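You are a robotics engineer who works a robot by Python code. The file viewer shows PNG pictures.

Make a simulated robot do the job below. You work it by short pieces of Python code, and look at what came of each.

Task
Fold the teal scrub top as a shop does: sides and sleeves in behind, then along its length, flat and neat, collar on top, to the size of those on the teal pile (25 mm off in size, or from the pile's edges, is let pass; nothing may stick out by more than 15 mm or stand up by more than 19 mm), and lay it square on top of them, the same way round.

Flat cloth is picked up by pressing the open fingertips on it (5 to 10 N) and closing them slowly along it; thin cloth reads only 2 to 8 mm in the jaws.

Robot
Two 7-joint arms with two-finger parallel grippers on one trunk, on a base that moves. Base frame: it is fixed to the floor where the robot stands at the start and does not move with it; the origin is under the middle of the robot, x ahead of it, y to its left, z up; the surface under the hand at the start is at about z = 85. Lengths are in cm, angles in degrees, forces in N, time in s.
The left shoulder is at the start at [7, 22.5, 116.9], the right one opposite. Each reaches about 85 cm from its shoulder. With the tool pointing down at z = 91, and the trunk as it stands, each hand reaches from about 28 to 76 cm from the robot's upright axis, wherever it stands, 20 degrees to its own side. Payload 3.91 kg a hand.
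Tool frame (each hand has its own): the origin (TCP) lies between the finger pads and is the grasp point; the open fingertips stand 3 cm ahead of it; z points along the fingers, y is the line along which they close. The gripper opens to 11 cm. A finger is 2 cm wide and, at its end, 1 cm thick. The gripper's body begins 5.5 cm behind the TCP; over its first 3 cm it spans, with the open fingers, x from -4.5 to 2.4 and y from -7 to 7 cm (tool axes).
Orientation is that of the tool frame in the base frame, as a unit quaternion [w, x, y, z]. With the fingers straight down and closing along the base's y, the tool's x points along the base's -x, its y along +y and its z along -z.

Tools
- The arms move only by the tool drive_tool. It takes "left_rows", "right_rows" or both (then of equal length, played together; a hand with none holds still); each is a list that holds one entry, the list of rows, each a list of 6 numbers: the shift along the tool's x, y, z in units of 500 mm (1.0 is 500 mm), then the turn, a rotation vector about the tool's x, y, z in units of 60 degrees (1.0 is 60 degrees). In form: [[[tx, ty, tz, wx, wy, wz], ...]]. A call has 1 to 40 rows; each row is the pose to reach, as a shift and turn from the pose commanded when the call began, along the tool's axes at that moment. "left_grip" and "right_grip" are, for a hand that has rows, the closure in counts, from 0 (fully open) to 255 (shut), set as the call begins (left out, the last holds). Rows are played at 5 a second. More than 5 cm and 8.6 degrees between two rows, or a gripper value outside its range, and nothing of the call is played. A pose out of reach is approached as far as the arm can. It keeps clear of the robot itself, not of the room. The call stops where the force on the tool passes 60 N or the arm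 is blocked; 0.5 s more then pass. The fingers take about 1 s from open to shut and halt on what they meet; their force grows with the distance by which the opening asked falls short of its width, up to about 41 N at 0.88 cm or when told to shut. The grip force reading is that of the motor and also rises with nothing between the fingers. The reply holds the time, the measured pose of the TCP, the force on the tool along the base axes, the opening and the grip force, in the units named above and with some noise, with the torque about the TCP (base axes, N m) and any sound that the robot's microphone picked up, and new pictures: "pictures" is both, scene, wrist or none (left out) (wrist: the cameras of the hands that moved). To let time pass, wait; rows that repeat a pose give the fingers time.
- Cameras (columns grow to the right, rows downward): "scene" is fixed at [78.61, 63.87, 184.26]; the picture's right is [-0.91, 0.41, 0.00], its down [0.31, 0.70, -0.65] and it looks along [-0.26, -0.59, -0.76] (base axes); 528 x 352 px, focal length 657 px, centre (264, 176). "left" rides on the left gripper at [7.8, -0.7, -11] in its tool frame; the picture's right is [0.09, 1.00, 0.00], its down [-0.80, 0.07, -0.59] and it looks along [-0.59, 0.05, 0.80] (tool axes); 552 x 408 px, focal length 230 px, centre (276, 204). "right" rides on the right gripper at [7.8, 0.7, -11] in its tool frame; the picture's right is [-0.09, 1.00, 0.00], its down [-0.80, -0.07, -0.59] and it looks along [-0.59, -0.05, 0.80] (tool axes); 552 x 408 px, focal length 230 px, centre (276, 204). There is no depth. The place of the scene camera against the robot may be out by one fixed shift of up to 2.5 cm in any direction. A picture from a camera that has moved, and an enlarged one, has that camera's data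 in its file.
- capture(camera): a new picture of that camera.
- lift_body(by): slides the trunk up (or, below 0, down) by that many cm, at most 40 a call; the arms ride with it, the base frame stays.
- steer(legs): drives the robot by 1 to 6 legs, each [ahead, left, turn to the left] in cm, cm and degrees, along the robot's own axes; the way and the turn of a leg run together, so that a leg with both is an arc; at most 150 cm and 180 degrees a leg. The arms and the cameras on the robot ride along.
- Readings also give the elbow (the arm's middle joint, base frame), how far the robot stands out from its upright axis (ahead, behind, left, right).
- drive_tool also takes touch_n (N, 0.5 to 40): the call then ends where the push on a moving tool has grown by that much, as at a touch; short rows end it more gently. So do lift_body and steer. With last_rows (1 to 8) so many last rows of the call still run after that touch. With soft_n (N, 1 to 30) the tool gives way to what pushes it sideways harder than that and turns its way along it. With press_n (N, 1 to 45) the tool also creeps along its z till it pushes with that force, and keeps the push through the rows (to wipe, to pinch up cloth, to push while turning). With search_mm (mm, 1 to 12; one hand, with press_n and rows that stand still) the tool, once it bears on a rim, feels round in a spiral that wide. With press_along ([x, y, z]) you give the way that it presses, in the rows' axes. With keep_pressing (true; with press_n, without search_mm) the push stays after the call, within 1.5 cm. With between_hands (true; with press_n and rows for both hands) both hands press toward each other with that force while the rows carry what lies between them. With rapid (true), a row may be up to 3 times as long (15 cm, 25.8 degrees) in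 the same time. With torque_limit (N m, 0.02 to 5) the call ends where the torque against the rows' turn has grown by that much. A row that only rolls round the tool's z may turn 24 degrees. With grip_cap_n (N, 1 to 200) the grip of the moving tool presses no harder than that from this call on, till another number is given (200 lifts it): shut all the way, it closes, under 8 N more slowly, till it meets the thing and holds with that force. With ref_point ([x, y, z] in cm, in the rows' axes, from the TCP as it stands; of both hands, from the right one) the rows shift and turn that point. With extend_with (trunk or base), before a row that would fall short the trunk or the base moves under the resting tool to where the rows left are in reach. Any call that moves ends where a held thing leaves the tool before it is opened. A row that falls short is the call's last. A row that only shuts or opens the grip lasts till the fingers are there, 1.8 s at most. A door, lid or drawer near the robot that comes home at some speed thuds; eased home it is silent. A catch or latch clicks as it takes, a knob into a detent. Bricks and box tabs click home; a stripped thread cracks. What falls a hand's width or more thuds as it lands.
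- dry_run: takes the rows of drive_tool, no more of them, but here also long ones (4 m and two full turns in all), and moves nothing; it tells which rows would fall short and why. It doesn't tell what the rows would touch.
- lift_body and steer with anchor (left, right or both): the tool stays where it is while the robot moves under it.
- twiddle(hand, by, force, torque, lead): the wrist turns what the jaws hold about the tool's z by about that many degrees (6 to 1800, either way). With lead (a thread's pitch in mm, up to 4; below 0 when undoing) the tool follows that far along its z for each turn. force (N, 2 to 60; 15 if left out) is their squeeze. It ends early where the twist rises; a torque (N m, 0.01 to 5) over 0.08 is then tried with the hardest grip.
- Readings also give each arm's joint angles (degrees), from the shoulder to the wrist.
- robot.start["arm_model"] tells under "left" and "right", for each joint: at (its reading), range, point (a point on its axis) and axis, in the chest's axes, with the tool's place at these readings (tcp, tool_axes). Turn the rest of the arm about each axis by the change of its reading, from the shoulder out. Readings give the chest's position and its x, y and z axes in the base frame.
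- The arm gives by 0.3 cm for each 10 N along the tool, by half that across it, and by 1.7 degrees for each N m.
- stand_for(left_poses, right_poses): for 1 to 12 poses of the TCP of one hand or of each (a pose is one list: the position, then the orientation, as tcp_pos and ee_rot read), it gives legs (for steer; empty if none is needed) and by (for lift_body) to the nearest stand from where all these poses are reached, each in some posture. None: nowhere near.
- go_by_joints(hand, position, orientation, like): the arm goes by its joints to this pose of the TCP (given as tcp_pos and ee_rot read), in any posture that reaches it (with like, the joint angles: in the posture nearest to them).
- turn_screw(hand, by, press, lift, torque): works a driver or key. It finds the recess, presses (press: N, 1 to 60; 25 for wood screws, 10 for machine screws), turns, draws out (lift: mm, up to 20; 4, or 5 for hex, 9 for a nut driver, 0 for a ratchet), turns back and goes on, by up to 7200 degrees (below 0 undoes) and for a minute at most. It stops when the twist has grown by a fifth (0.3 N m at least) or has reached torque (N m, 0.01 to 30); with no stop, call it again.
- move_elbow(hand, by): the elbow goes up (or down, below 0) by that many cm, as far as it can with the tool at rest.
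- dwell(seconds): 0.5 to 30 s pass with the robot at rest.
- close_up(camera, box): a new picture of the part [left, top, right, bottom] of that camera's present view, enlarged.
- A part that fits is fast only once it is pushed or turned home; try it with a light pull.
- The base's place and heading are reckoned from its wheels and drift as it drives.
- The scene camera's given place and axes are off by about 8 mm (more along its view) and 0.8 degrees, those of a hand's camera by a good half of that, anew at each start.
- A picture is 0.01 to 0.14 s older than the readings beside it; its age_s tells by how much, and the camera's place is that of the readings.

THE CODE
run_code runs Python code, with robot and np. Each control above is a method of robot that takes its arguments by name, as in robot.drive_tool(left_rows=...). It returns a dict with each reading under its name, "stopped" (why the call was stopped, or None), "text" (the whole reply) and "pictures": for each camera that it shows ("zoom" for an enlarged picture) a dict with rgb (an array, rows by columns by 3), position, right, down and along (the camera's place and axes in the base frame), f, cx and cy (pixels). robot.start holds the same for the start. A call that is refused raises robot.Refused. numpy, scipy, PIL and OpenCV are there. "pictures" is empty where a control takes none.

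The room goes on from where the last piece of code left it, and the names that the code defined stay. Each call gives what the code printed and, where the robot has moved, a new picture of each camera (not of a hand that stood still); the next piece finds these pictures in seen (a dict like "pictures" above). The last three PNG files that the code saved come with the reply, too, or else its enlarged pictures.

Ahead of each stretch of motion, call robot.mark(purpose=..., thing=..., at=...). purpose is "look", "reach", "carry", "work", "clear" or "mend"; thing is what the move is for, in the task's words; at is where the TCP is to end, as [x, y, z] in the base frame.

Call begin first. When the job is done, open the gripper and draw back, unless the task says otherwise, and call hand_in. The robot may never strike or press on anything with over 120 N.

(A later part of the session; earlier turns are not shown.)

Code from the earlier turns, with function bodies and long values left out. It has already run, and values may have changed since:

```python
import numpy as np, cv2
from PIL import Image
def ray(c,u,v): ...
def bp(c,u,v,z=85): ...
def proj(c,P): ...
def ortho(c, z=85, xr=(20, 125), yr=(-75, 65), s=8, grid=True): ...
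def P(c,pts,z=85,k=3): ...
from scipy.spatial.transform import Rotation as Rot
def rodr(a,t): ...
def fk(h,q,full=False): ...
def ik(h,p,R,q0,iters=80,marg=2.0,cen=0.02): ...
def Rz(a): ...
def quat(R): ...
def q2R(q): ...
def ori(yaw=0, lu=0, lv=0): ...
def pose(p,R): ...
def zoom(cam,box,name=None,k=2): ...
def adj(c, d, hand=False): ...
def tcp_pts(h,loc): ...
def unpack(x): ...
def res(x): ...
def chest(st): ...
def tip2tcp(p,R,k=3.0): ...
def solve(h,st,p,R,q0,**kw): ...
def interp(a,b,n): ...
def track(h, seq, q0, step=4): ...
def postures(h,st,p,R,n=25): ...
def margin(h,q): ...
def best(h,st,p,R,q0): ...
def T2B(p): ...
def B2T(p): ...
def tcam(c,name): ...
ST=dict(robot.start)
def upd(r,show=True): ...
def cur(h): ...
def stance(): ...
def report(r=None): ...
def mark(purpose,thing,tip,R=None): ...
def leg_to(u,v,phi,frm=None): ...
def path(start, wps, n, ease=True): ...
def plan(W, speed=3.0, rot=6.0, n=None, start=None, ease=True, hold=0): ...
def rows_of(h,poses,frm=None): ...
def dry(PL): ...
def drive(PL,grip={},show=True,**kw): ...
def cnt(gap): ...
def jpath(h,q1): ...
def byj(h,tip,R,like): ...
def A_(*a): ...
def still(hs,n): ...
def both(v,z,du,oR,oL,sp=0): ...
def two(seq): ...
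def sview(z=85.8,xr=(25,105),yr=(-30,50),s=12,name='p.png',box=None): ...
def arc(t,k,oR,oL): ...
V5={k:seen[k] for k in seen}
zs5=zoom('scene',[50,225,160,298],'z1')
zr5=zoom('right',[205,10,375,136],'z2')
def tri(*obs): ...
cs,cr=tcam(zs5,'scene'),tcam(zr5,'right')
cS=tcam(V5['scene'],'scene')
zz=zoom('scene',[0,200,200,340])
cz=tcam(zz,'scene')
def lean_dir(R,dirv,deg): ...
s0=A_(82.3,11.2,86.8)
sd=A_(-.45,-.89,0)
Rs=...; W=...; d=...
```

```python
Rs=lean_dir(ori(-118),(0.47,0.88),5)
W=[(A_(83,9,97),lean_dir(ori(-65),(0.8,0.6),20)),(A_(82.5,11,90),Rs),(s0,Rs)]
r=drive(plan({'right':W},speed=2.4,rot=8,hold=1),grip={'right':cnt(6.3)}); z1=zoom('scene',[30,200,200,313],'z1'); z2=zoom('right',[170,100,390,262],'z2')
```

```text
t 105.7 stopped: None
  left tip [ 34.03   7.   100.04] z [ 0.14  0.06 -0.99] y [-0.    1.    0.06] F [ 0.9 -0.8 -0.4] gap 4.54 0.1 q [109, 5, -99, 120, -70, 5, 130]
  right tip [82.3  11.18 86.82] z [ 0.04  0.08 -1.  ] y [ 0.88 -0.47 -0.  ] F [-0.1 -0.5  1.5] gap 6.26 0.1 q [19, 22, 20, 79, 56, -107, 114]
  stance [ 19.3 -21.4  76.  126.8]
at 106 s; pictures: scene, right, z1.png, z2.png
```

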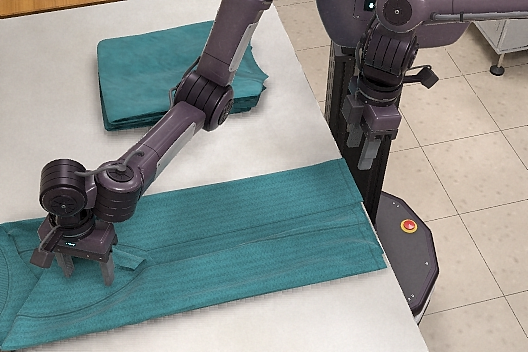

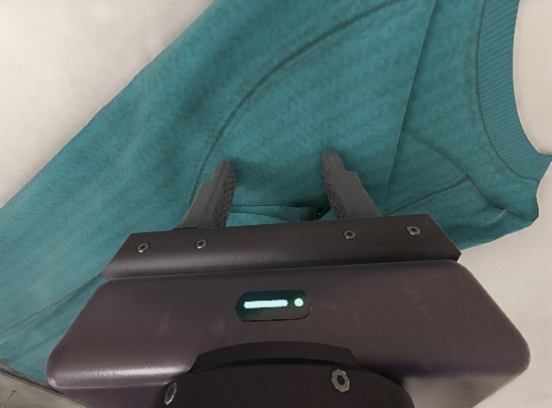

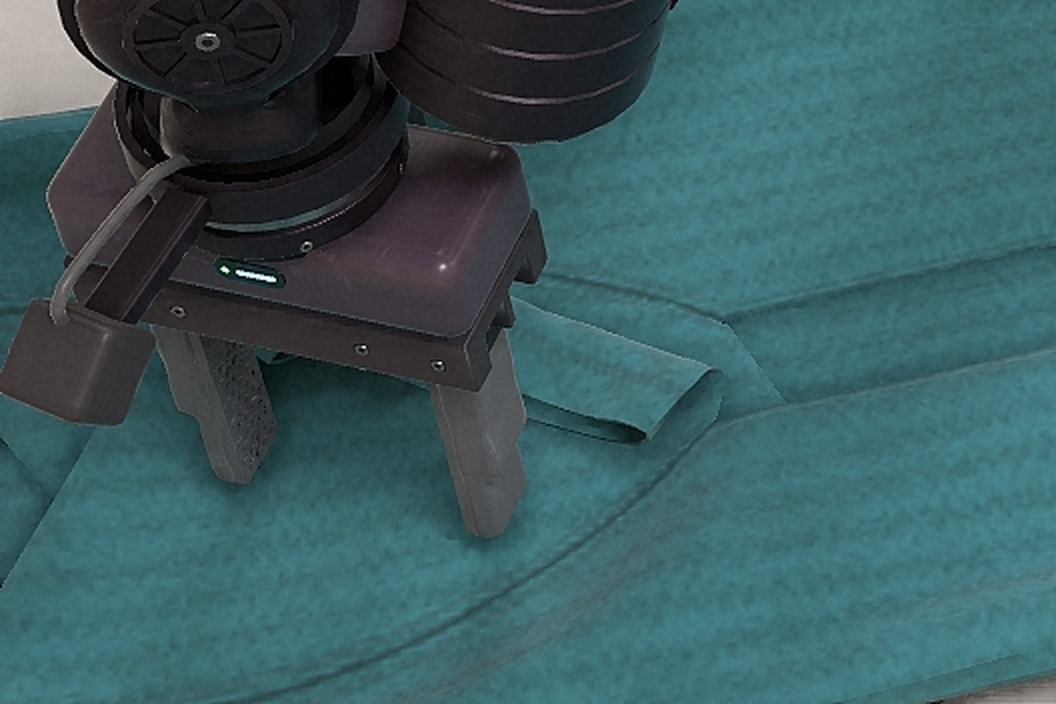

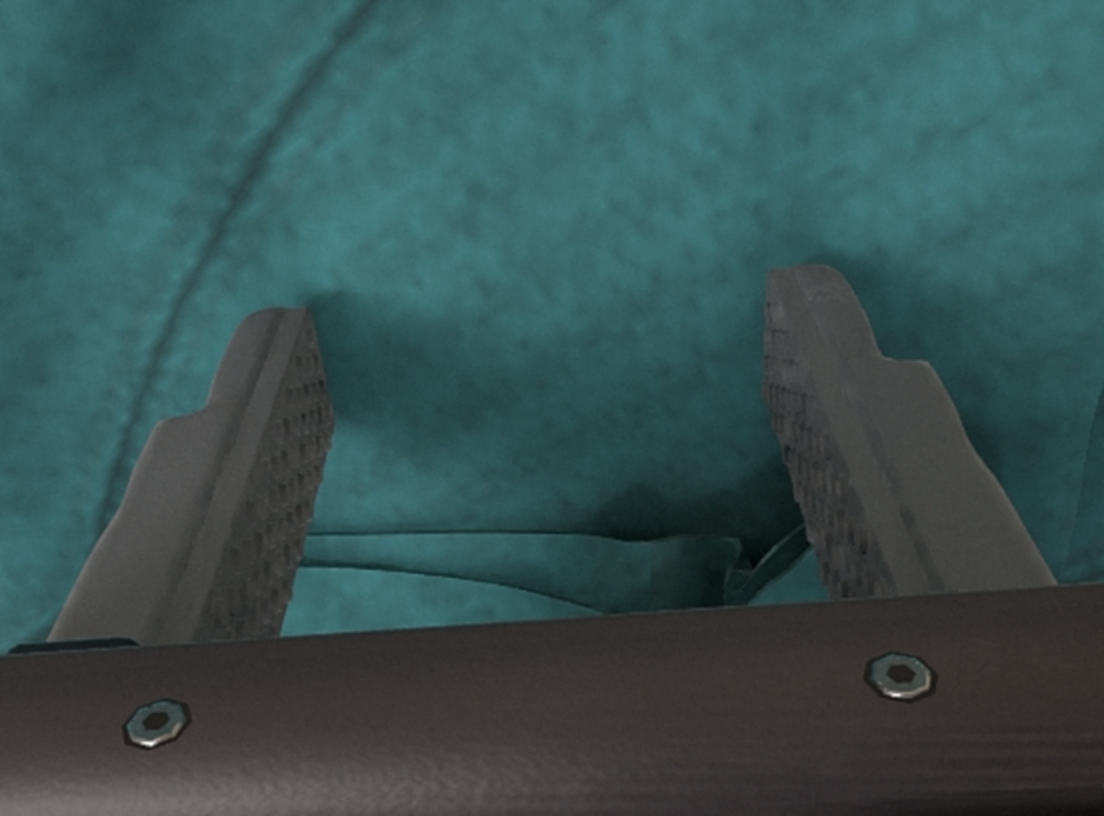

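```python
r=drive(plan({'right':[(s0+6*sd+A_(0,0,-.1),Rs)]},speed=1.1)); z1=zoom('scene',[20,190,220,323],'z1'); z2=zoom('right',[170,100,390,262],'z2')
```

```text
t 107.6 stopped: None
  left tip [ 34.04   7.   100.04] z [ 0.14  0.06 -0.99] y [-0.    1.    0.06] F [ 0.8 -0.8 -0.3] gap 4.54 0.0 q [109, 5, -99, 120, -70, 5, 130]
  right tip [79.64  5.9  86.73] z [ 0.04  0.08 -1.  ] y [ 0.88 -0.47  0.  ] F [-0.   1.5 -0.9] gap 6.28 0.0 q [6, 22, 22, 93, 58, -112, 114]
  stance [ 19.3 -21.4  76.  126.8]
at 108 s; pictures: scene, right, z1.png, z2.png
```

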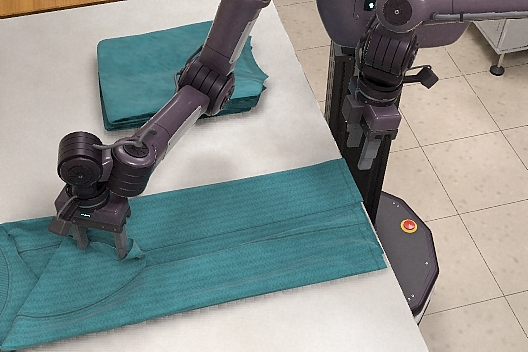

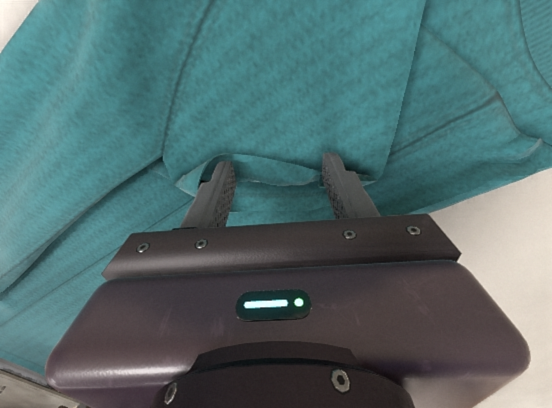

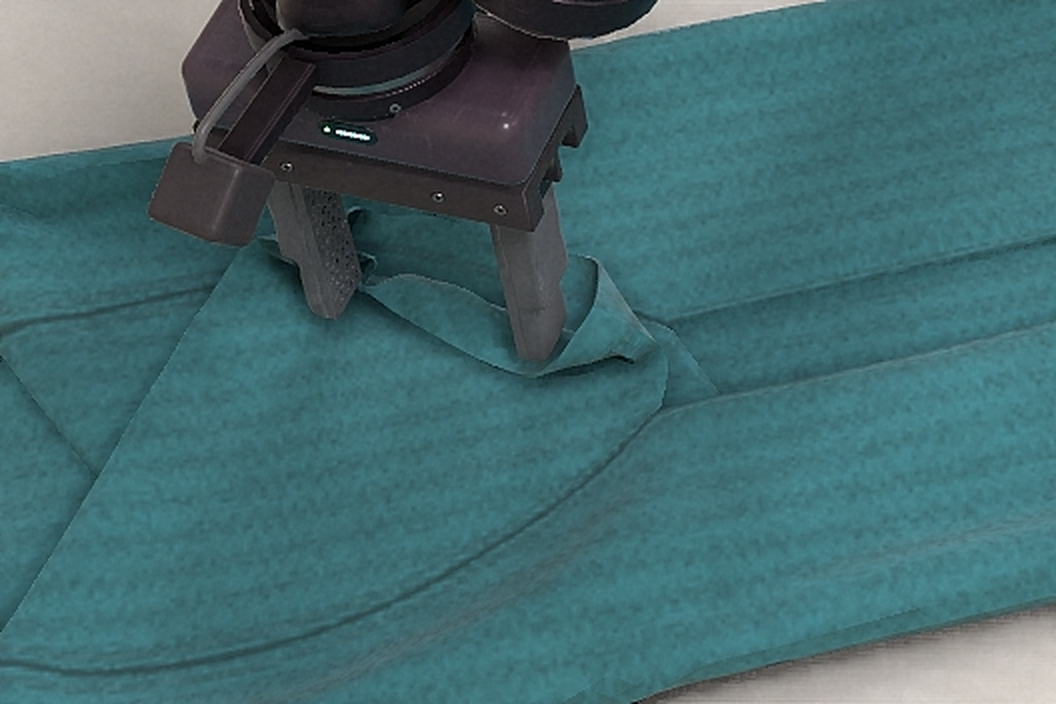

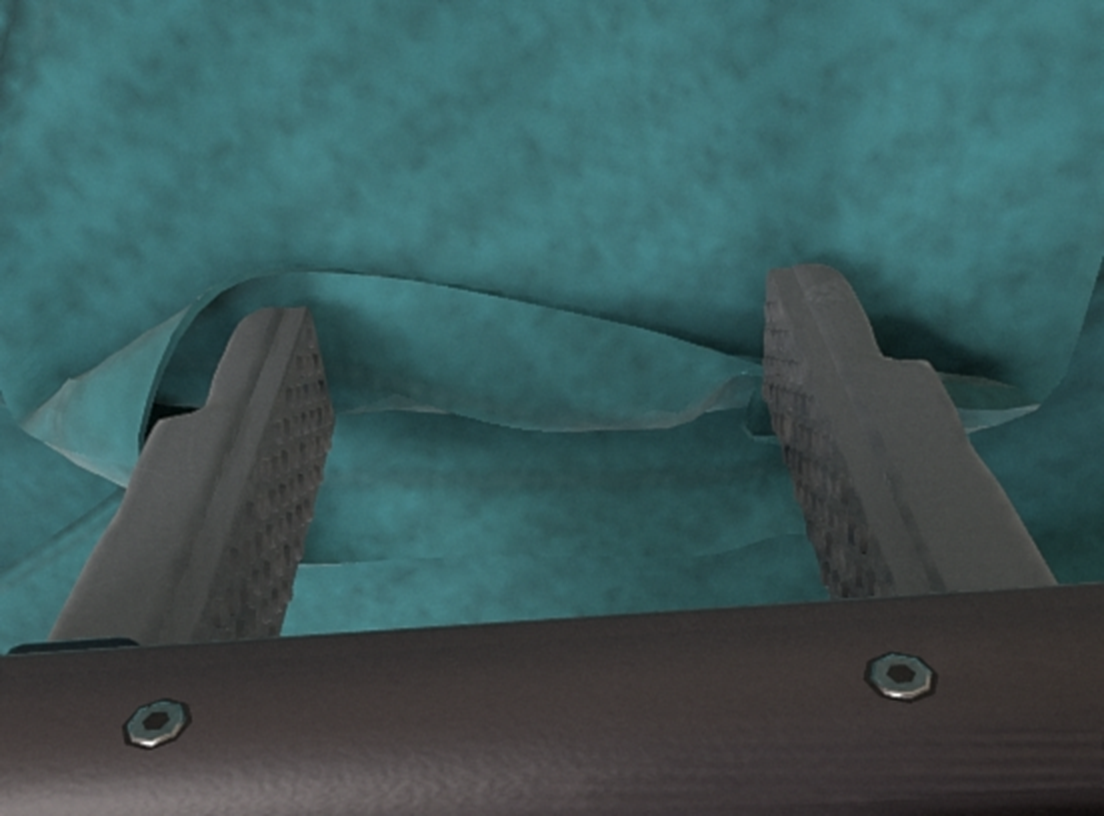

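```python
Rs2=lean_dir(ori(-118),(0.47,0.88),9)
PL=plan({'right':[(s0+10*sd+A_(0,0,-.25),Rs),(s0+13*sd+A_(0,0,.0),Rs2),(s0+14*sd+A_(0,0,5),lean_dir(ori(-112),(0.8,0.6),18))]},speed=1.2)
d=dry(PL)
if 'every row' in d['text']:
    r=drive(PL); z1=zoom('scene',[20,190,220,323],'z1')
```

```text
every row is in reach
t 110.9 stopped: None
  left tip [ 34.05   7.   100.04] z [ 0.14  0.06 -0.99] y [-0.    1.    0.06] F [ 0.9 -0.3 -0.8] gap 4.54 0.1 q [109, 5, -99, 119, -70, 5, 129]
  right tip [75.97 -1.28 91.78] z [ 0.25  0.18 -0.95] y [ 0.91 -0.39  0.17] F [ 0.1 -0.4 -1.2] gap 6.26 0.1 q [-14, 14, 30, 123, 58, -106, 109]
  stance [ 19.3 -21.4  76.  126.8]
at 111 s; pictures: scene, right, z1.png
```

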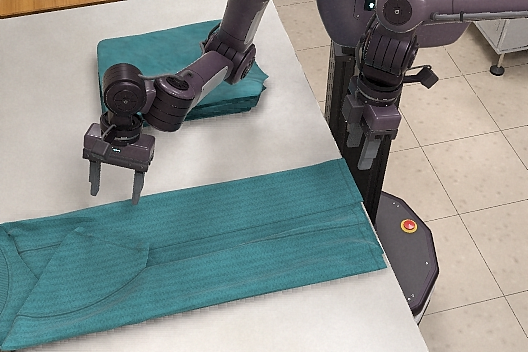

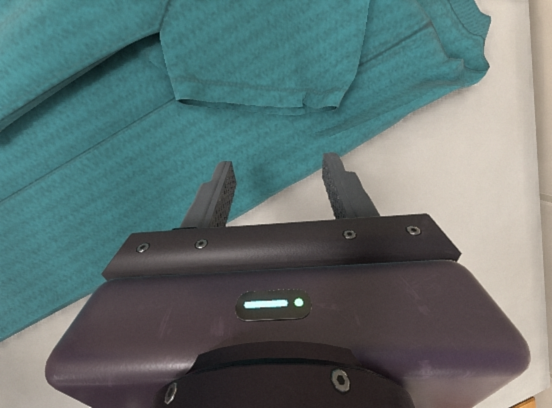

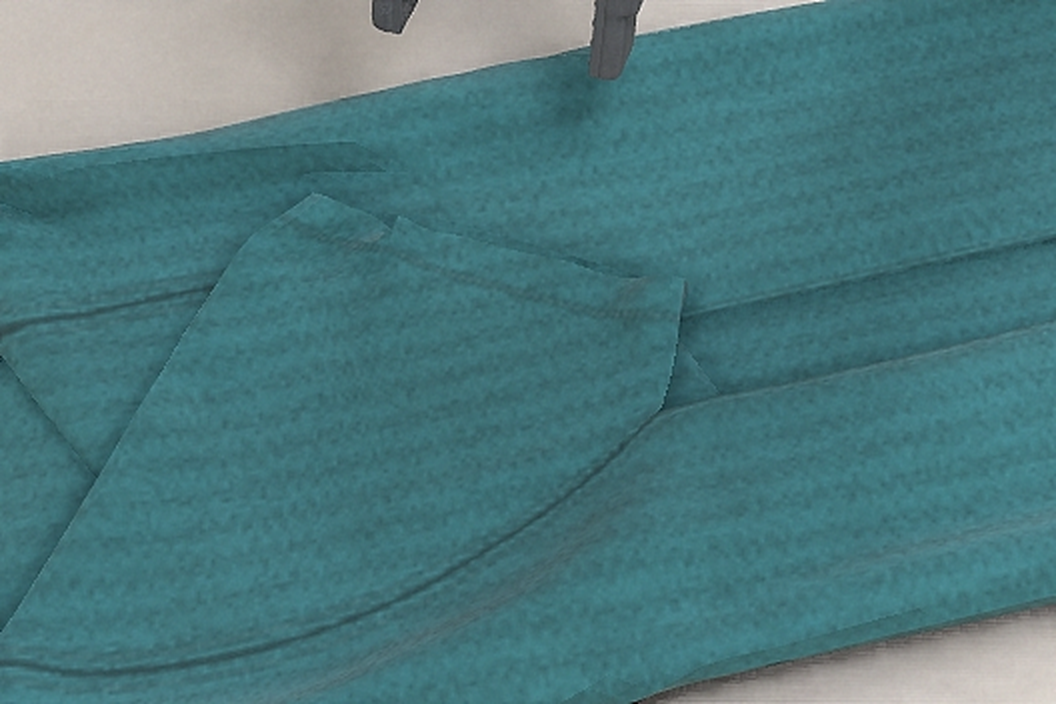

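```python
sview(z=85.7,box=[0,110,400,352])
def oz(lu,yaw=-90): return ori(yaw,lu,0)
A=(32,7,0,126.8); Bs=(-6,7,0,126.8)
for h,v in (('left',16.5),('right',-2.5)):
    seq=[(A,[84,v,100],oz(20)),(A,[95.3,v,90],oz(3)),(A,[95.3,v,85.3],oz(0)),(A,[74,v,107],oz(32)),(Bs,[74,v,107],oz(32)),(Bs,[66,v,113],oz(45)),(Bs,[38,v,88],oz(55)),(Bs,[31,v,86],oz(45)),(Bs,[50,v,126],oz(45)),(Bs,[78,v,126],oz(70)),(Bs,[43,v,90],oz(50))]
    seq=[(s,np.array(p,float),R) for s,p,R in seq]
    o=track(h,seq,ST[h+'_joint angles']); print(h,'from now',[round(float(max(x[1],x[2]/5)),1) for x in o],o[0][0].round(0),o[2][0].round(0))
    for q in postures(h,*seq[0],n=25):
        o=track(h,seq,q); print(h,q.round(0),[round(float(max(x[1],x[2]/5)),1) for x in o],[round(margin(h,x[0])) for x in o])
```

```text
left from now [0.0, 0.0, 0.0, 0.0, 0.0, 0.0, 0.0, 0.0, 11.2, 0.0, 0.0] [ 115.   27. -118.  108.  -64.   -4.   79.] [  85.   -4. -125.   30.  -67.   27.   41.]
left [  23.    8.  -31.  113.   24. -113.  -81.] [0.0, 0.0, 0.0, 3.8, 0.3, 0.0, 0.1, 0.2, 8.7, 0.0, 0.0] [2, 14, 14, 2, 15, 23, 3, 3, 3, 27, 24]
left [ 103.   31. -104.  107.  -75.  -10.   75.] [0.0, 0.0, 0.0, 0.0, 0.0, 0.0, 0.0, 0.0, 11.2, 0.0, 0.0] [10, 14, 15, 5, 17, 18, 20, 15, 5, 25, 24]
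left [  18.   -1.  -20.  113.   -4. -112.  -66.] [0.0, 0.0, 0.0, 3.8, 0.3, 0.0, 0.1, 0.2, 8.7, 0.0, 0.0] [3, 14, 14, 2, 15, 23, 3, 3, 3, 27, 24]
right from now [0.0, 0.0, 0.0, 3.8, 0.5, 0.0, 0.0, 0.0, 8.5, 4.1, 0.0] [  22.    7.  -29.  113.   19. -112.  102.] [ 42.  -9. -13.  52.  17. -95.  89.]
right [  17.   -5.  -16.  113.  -15. -112.  119.] [0.0, 0.0, 0.0, 3.9, 0.6, 0.0, 0.0, 0.0, 8.5, 4.1, 0.0] [3, 14, 14, 4, 14, 22, 8, 5, 6, 8, 25]
right [ 118.   25. -122.  109.  -61.   -2.  -99.] [0.0, 0.0, 0.0, 0.0, 0.0, 0.0, 0.0, 0.0, 5.8, 4.8, 0.0] [22, 20, 17, 6, 18, 23, 22, 16, 9, 9, 24]
at 111 s; pictures: p.png
```

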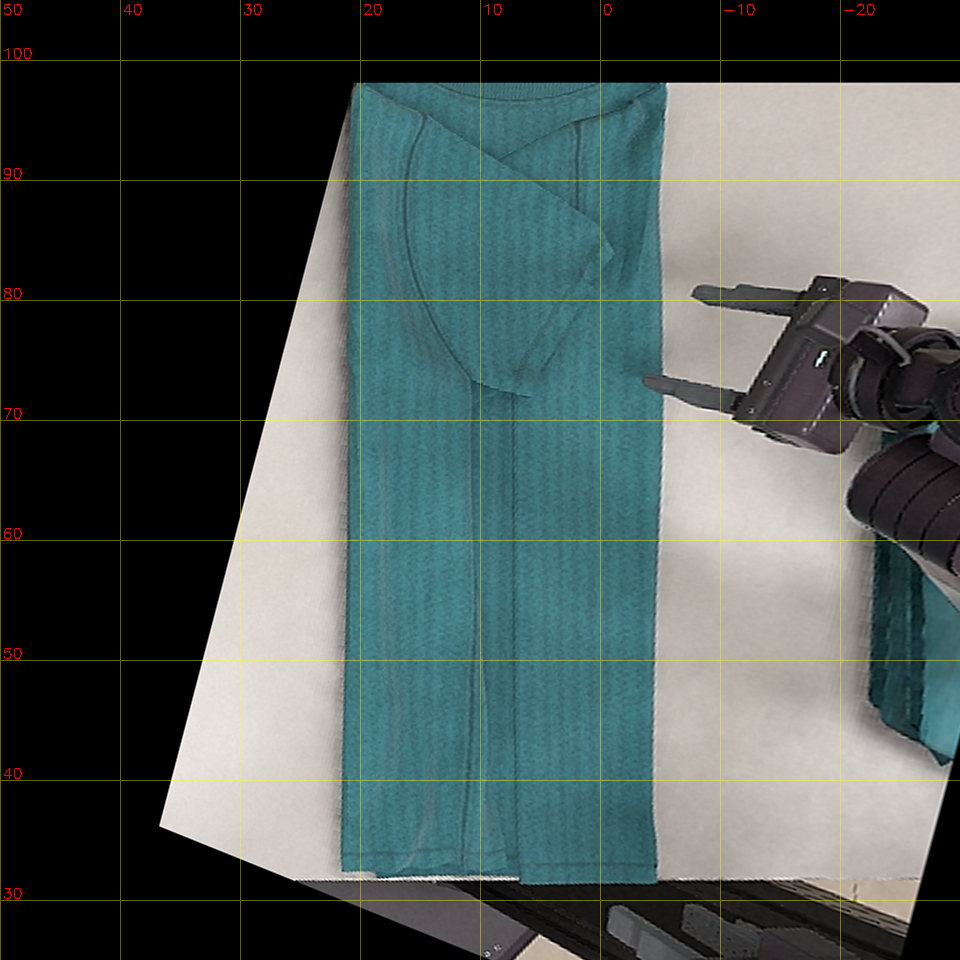

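```python
mark('reach','shoulders of the teal scrub top',[95.3,7,85.3])
s=stance(); Rr_=Rz(s[2]); o_=A_(s[0],s[1],0)
def rf(p,R): return (o_+Rr_@np.array(p,float),Rr_@R)
W={'right':[rf([46,-35,100],ori(-140,20,-18)),rf([54,-11,101],oz(26))],'left':[rf([42,3,101],ori(-83,12,0)),rf([54,11,101],oz(22))]}
PL=plan(W,speed=3.5,rot=7.5)
d=dry(PL)
def arc_leg(u,v,phi):
    a,l,t=leg_to(u,v,phi); th=np.radians(t)
    if abs(th)<1e-3: return [a,l,t]
    V=np.array([[np.sin(th),-(1-np.cos(th))],[1-np.cos(th),np.sin(th)]])/th
    x=np.linalg.solve(V,[a,l]); return [float(x[0]),float(x[1]),t]
if 'every row' in d['text']:
    r=drive(PL,grip={'left':cnt(4.4),'right':cnt(4.4)})
    lg=arc_leg(31,7,0); print(lg)
    r=upd(robot.steer(legs=[lg]))
```

```text
every row is in reach
t 115.3 stopped: None
  left tip [ 21.55  33.71 100.99] z [ 0.09  0.36 -0.93] y [0.22 0.9  0.37] F [ 0.  -1.3 -0.6] gap 4.54 0.0 q [118, 29, -120, 108, -62, -3, 77]
  right tip [ 43.06  28.35 101.02] z [ 0.11  0.43 -0.9 ] y [0.21 0.87 0.44] F [ 0.4 -0.4 -0.1] gap 4.48 0.0 q [22, 10, -30, 115, 23, -107, 99]
  stance [ 19.3 -21.4  76.  126.8]
[28.768825610887202, 16.282013802590498, -76.0446542904679]
t 119.1 stopped: None
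  left tip [ 84.76  18.38 101.02] z [ 0.37  0.   -0.93] y [0.93 0.   0.37] F [-0.3  0.9  0.1] gap 4.54 0.1 q [118, 29, -120, 108, -62, -3, 78]
  right tip [ 84.87  -3.76 101.04] z [ 0.44 -0.   -0.9 ] y [0.9  0.01 0.44] F [ 0.7 -0.5  0.2] gap 4.48 0.1 q [22, 10, -30, 115, 23, -107, 99]
  stance [ 30.8   7.2   0.1 126.8]
at 119 s; pictures: scene, right, left
```

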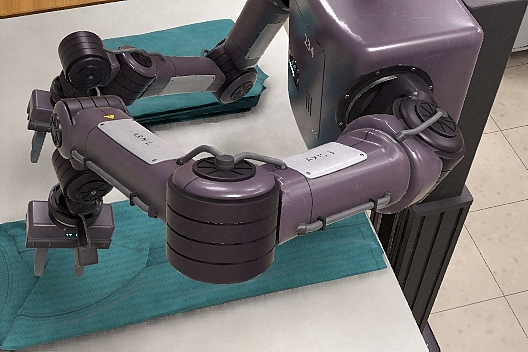

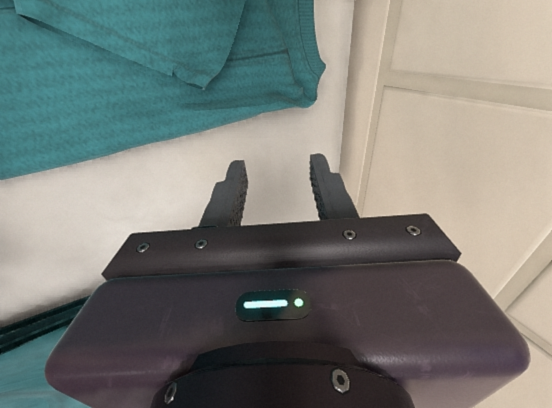

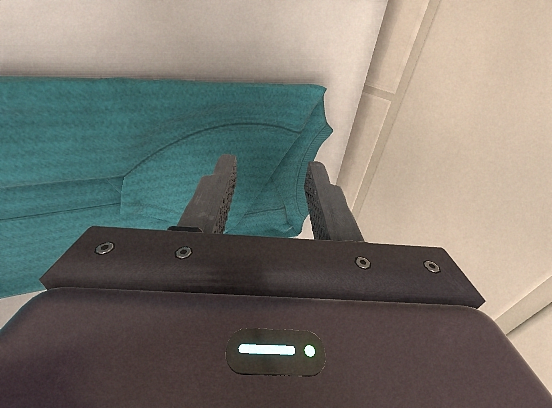

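```python
V6={k:seen[k] for k in seen}
zl=zoom('left',[150,50,410,242]); zr6=zoom('right',[150,0,410,192])
a=ortho(tcam(zl,'left'),z=85.5,xr=(80,108),yr=(-12,28),s=24)
b=ortho(tcam(zr6,'right'),z=85.5,xr=(80,108),yr=(-12,28),s=24)
Image.fromarray(np.vstack([a,b])).save('p.png')
Lc,Rc=tcam(seen['left'],'left'),tcam(seen['right'],'right')
print('wall',bp(Lc,382,20,85).round(1),bp(Lc,347,150,85).round(1),bp(Rc,353,20,85).round(1),bp(Rc,342,140,85).round(1))
```

```text
wall [104.7  28.5  85. ] [105.2  11.6  85. ] [104.3   4.8  85. ] [104.3 -11.1  85. ]
at 119 s; pictures: p.png
```

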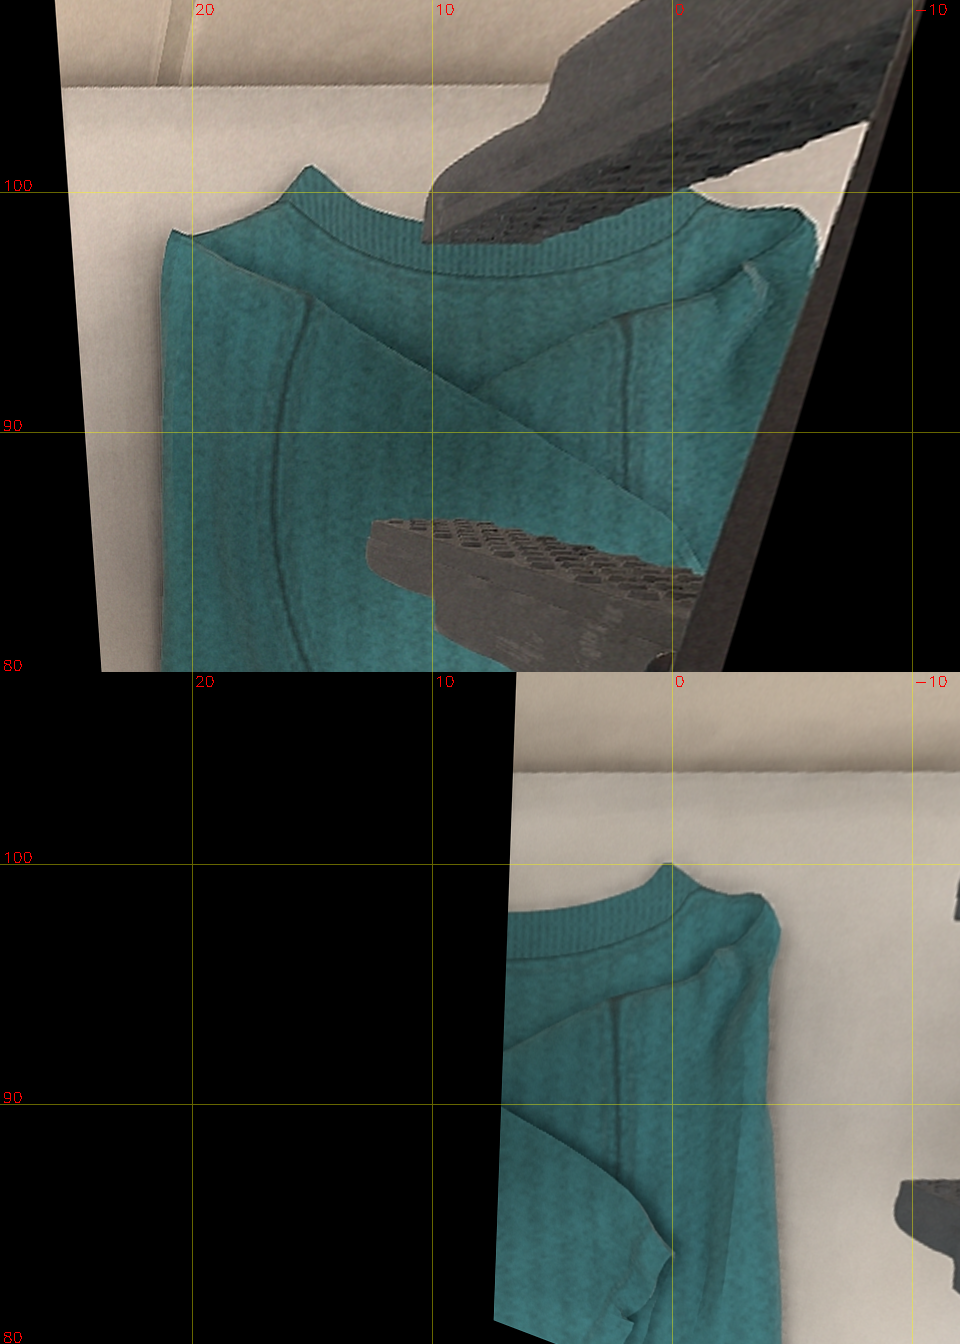

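```python
g3L=(A_(95.6,16.9,86.4),oz(-2.2)); g3R=(A_(95.3,-0.7,86.3),oz(-2.2))
PL=plan({'left':[(g3L[0]+A_(-2,0.3,6),oz(6)),g3L],'right':[(g3R[0]+A_(-2,-.8,6),oz(8)),g3R]},speed=2.3,hold=1)
d=dry(PL)
if 'every row' in d['text']:
    r=drive(PL)
    r=upd(robot.drive_tool(**still(('left','right'),10),press_n=8))
    z1=zoom('right',[190,90,370,223],'z1'); z2=zoom('left',[180,90,360,223],'z2')
```

```text
every row is in reach
t 122.6 stopped: None
  left tip [95.75 16.95 86.48] z [-0.04 -0.01 -1.  ] y [ 1.    0.   -0.04] F [-0.3 -0.1  1.1] gap 4.54 0.2 q [87, -9, -141, 25, -61, 44, 46]
  right tip [95.46 -0.65 86.27] z [-0.04  0.   -1.  ] y [ 1.    0.   -0.04] F [-0.9  1.3  0.8] gap 4.48 0.1 q [47, -12, -12, 46, 18, -96, 89]
  stance [ 30.8   7.2   0.1 126.8]
t 125.3 stopped: None
  left tip [95.69 16.94 85.33] z [-0.04 -0.   -1.  ] y [ 1.   -0.   -0.04] F [-0.3  1.6  7.8] gap 4.34 0.2 q [84, -10, -145, 22, -58, 47, 48]
  right tip [95.47 -0.64 85.17] z [-0.03 -0.   -1.  ] y [ 1.    0.   -0.03] F [-0.1 -0.3  6.4] gap 4.36 0.0 q [47, -12, -12, 44, 17, -94, 89]
  stance [ 30.8   7.2   0.1 126.8]
at 125 s; pictures: scene, right, left, z1.png, z2.png
```

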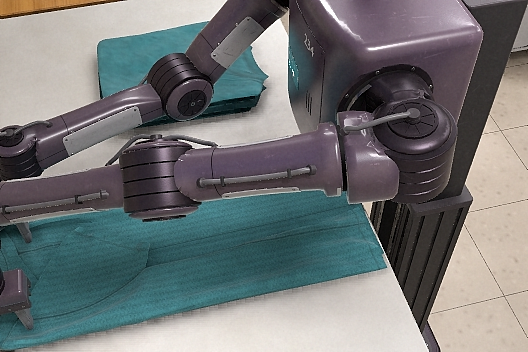

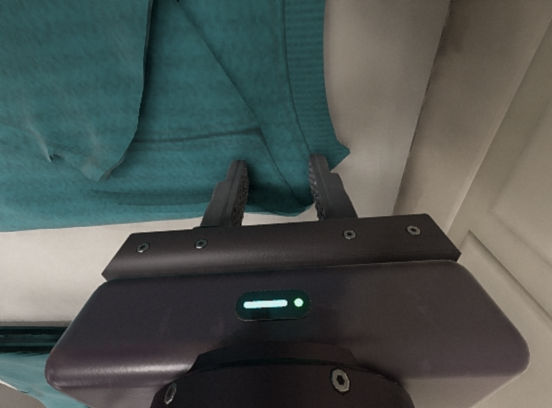

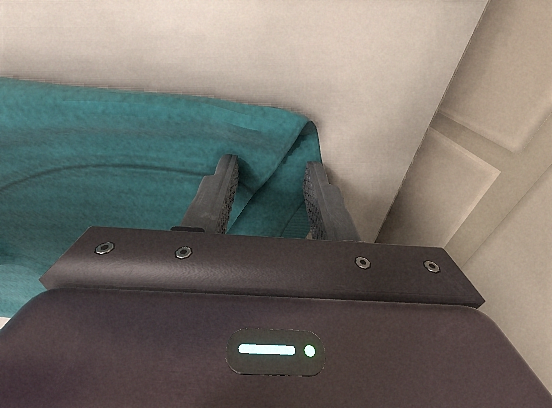

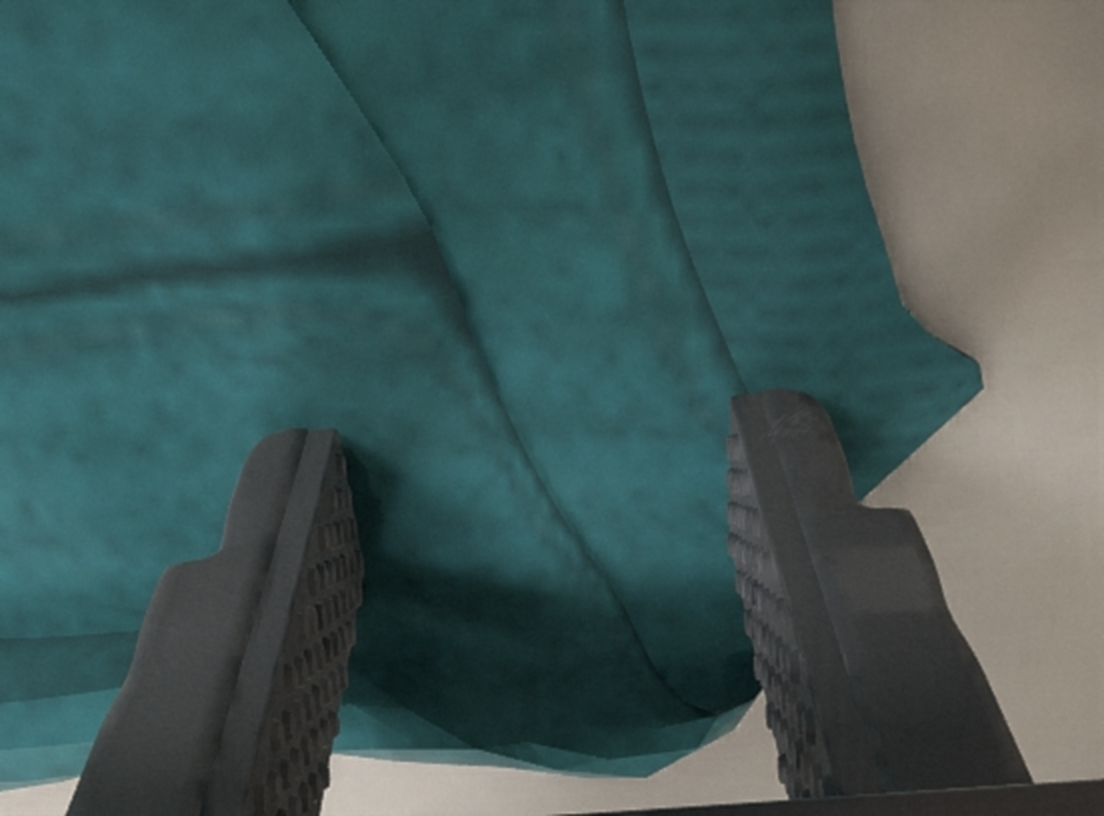

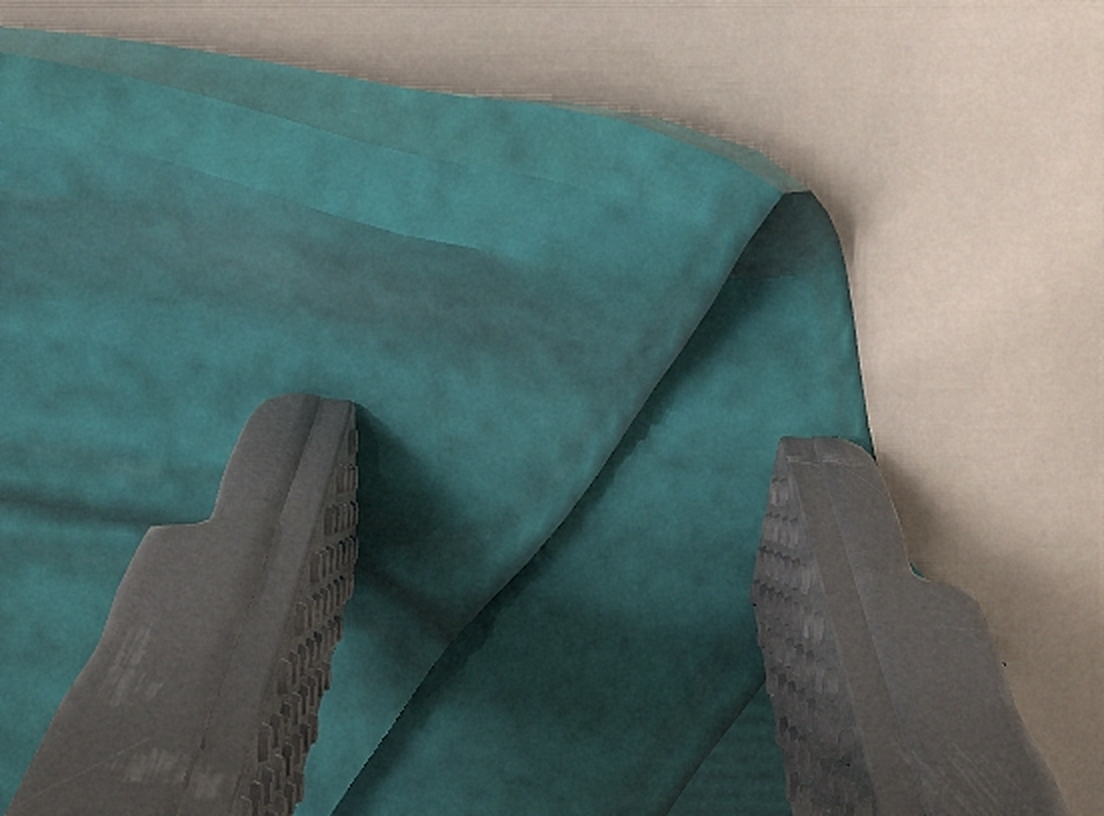

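```python
r=upd(robot.drive_tool(**still(('left','right'),9),press_n=8.5,left_grip=255,right_grip=255,grip_cap_n=7.8))
z1=zoom('right',[190,90,370,223],'z1'); z2=zoom('left',[180,90,360,223],'z2')
```

```text
t 130.8 stopped: None
  left tip [95.63 16.93 85.38] z [-0.04 -0.   -1.  ] y [ 1.   -0.   -0.04] F [-1.6 -0.3  8.9] gap 0.85 5.3 q [84, -11, -146, 21, -58, 48, 48]
  right tip [95.4  -0.61 85.23] z [-0.03  0.   -1.  ] y [ 1.    0.   -0.03] F [-2.7  0.4  8.8] gap 1.15 5.8 q [47, -12, -11, 44, 18, -94, 89]
  stance [ 30.8   7.2   0.1 126.8]
at 131 s; pictures: scene, right, left, z1.png, z2.png
```

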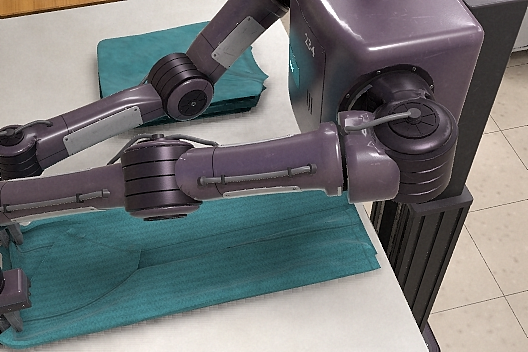

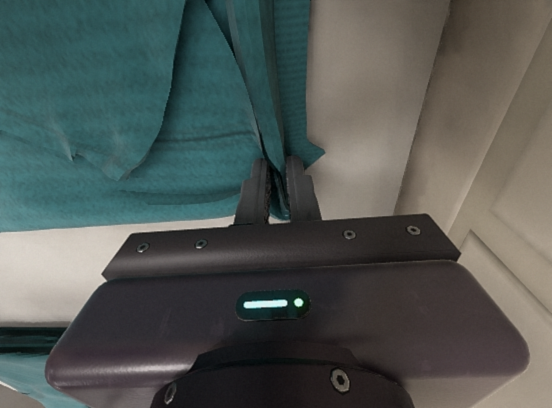

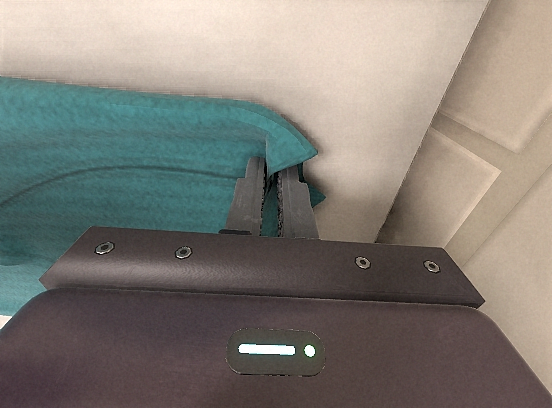

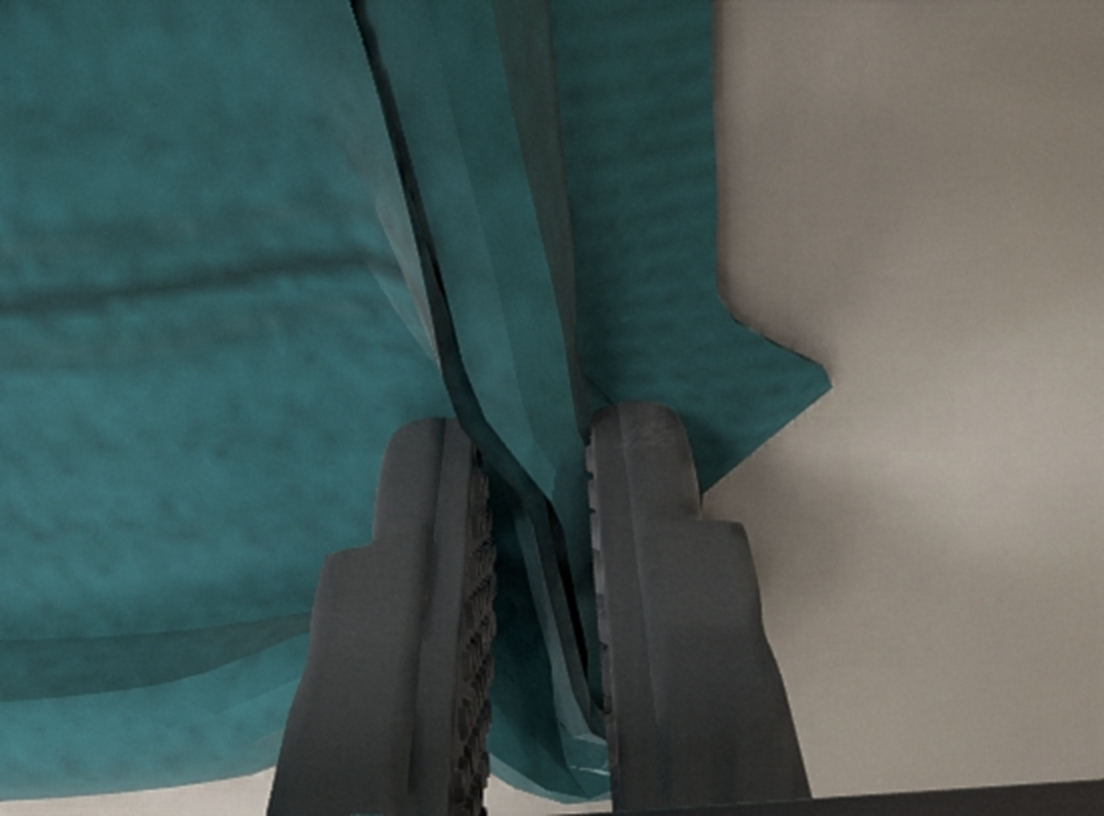

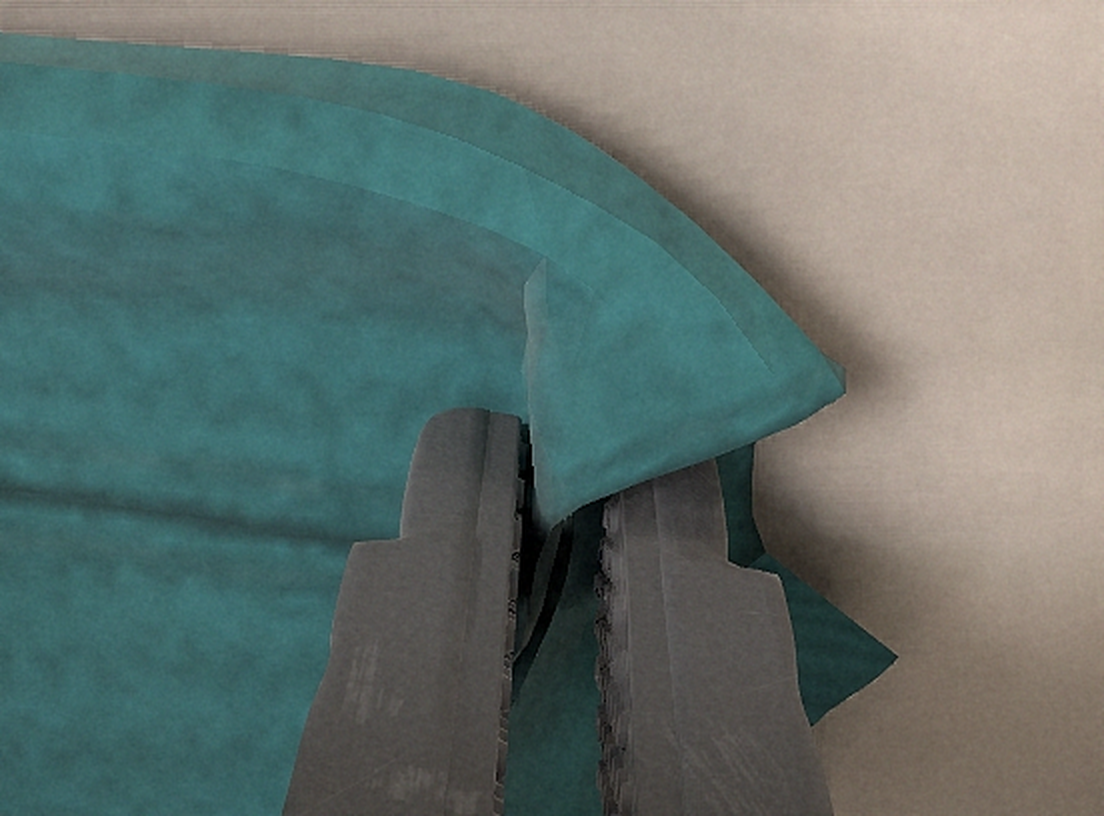

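```python
mark('work','teal scrub top: fold the collar half over onto the hem half',[37,8,88],oz(55))
r=upd(robot.drive_tool(**still(('left','right'),3),left_grip=255,right_grip=255,grip_cap_n=32))
def pr(u,z,lu,dv=0,sp=0): return (A_(u-.1,-0.62+dv-sp/2,z),oz(lu)),(A_(u+.1,16.93+dv+sp/2,z+.15),oz(lu))
PL=plan(two([pr(94.8,88.5,4),pr(90,97.5,22),pr(83,105,38),pr(76,109.5,48)]),speed=2.0,hold=1)
d=dry(PL)
if 'every row' in d['text']:
    r=drive(PL)
```

```text
t 131.6 stopped: None
  left tip [95.68 16.92 85.37] z [-0.04 -0.   -1.  ] y [ 1.   -0.   -0.04] F [-1.1  0.   8.8] gap 0.34 41.3 q [84, -11, -146, 21, -58, 48, 48]
  right tip [95.47 -0.6  85.24] z [-0.03 -0.   -1.  ] y [ 1.    0.   -0.03] F [-0.3  0.9  6.3] gap 0.5 25.8 q [47, -12, -12, 44, 18, -94, 89]
  stance [ 30.8   7.2   0.1 126.8]
every row is in reach
t 136.8 stopped: None
  left tip [ 76.02  16.88 109.19] z [ 0.74 -0.   -0.67] y [0.67 0.   0.74] F [-1.3 -0.9  0. ] gap 0.34 41.4 q [136, 21, -118, 142, -72, -24, 117]
  right tip [ 75.84  -0.69 109.15] z [ 0.74  0.   -0.67] y [ 0.67 -0.    0.74] F [ 1.7 -0.5 -1.6] gap 0.43 41.2 q [35, 35, -58, 142, 22, -106, 133]
  stance [ 30.8   7.2   0.1 126.7]
at 137 s; pictures: scene, right, left
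```

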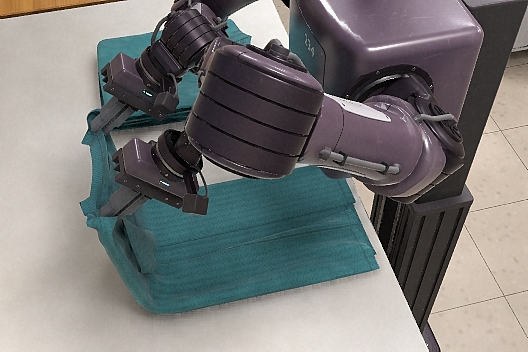

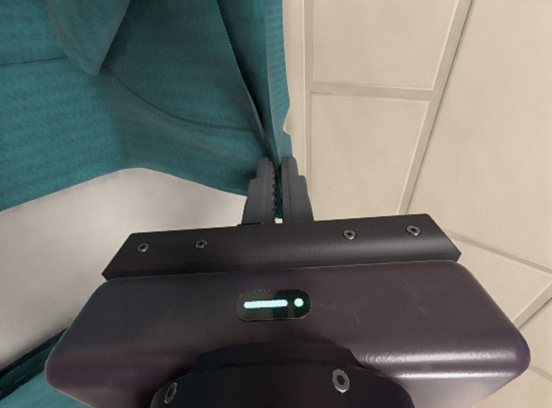

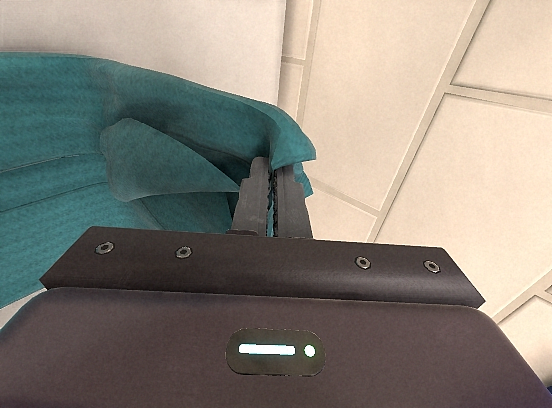

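```python
z1=zoom('scene',[50,150,290,330],'z1'); z2=zoom('left',[40,30,340,252],'z2'); z3=zoom('right',[0,0,320,236],'z3')
```

```text
at 137 s; pictures: z1.png, z2.png, z3.png
```

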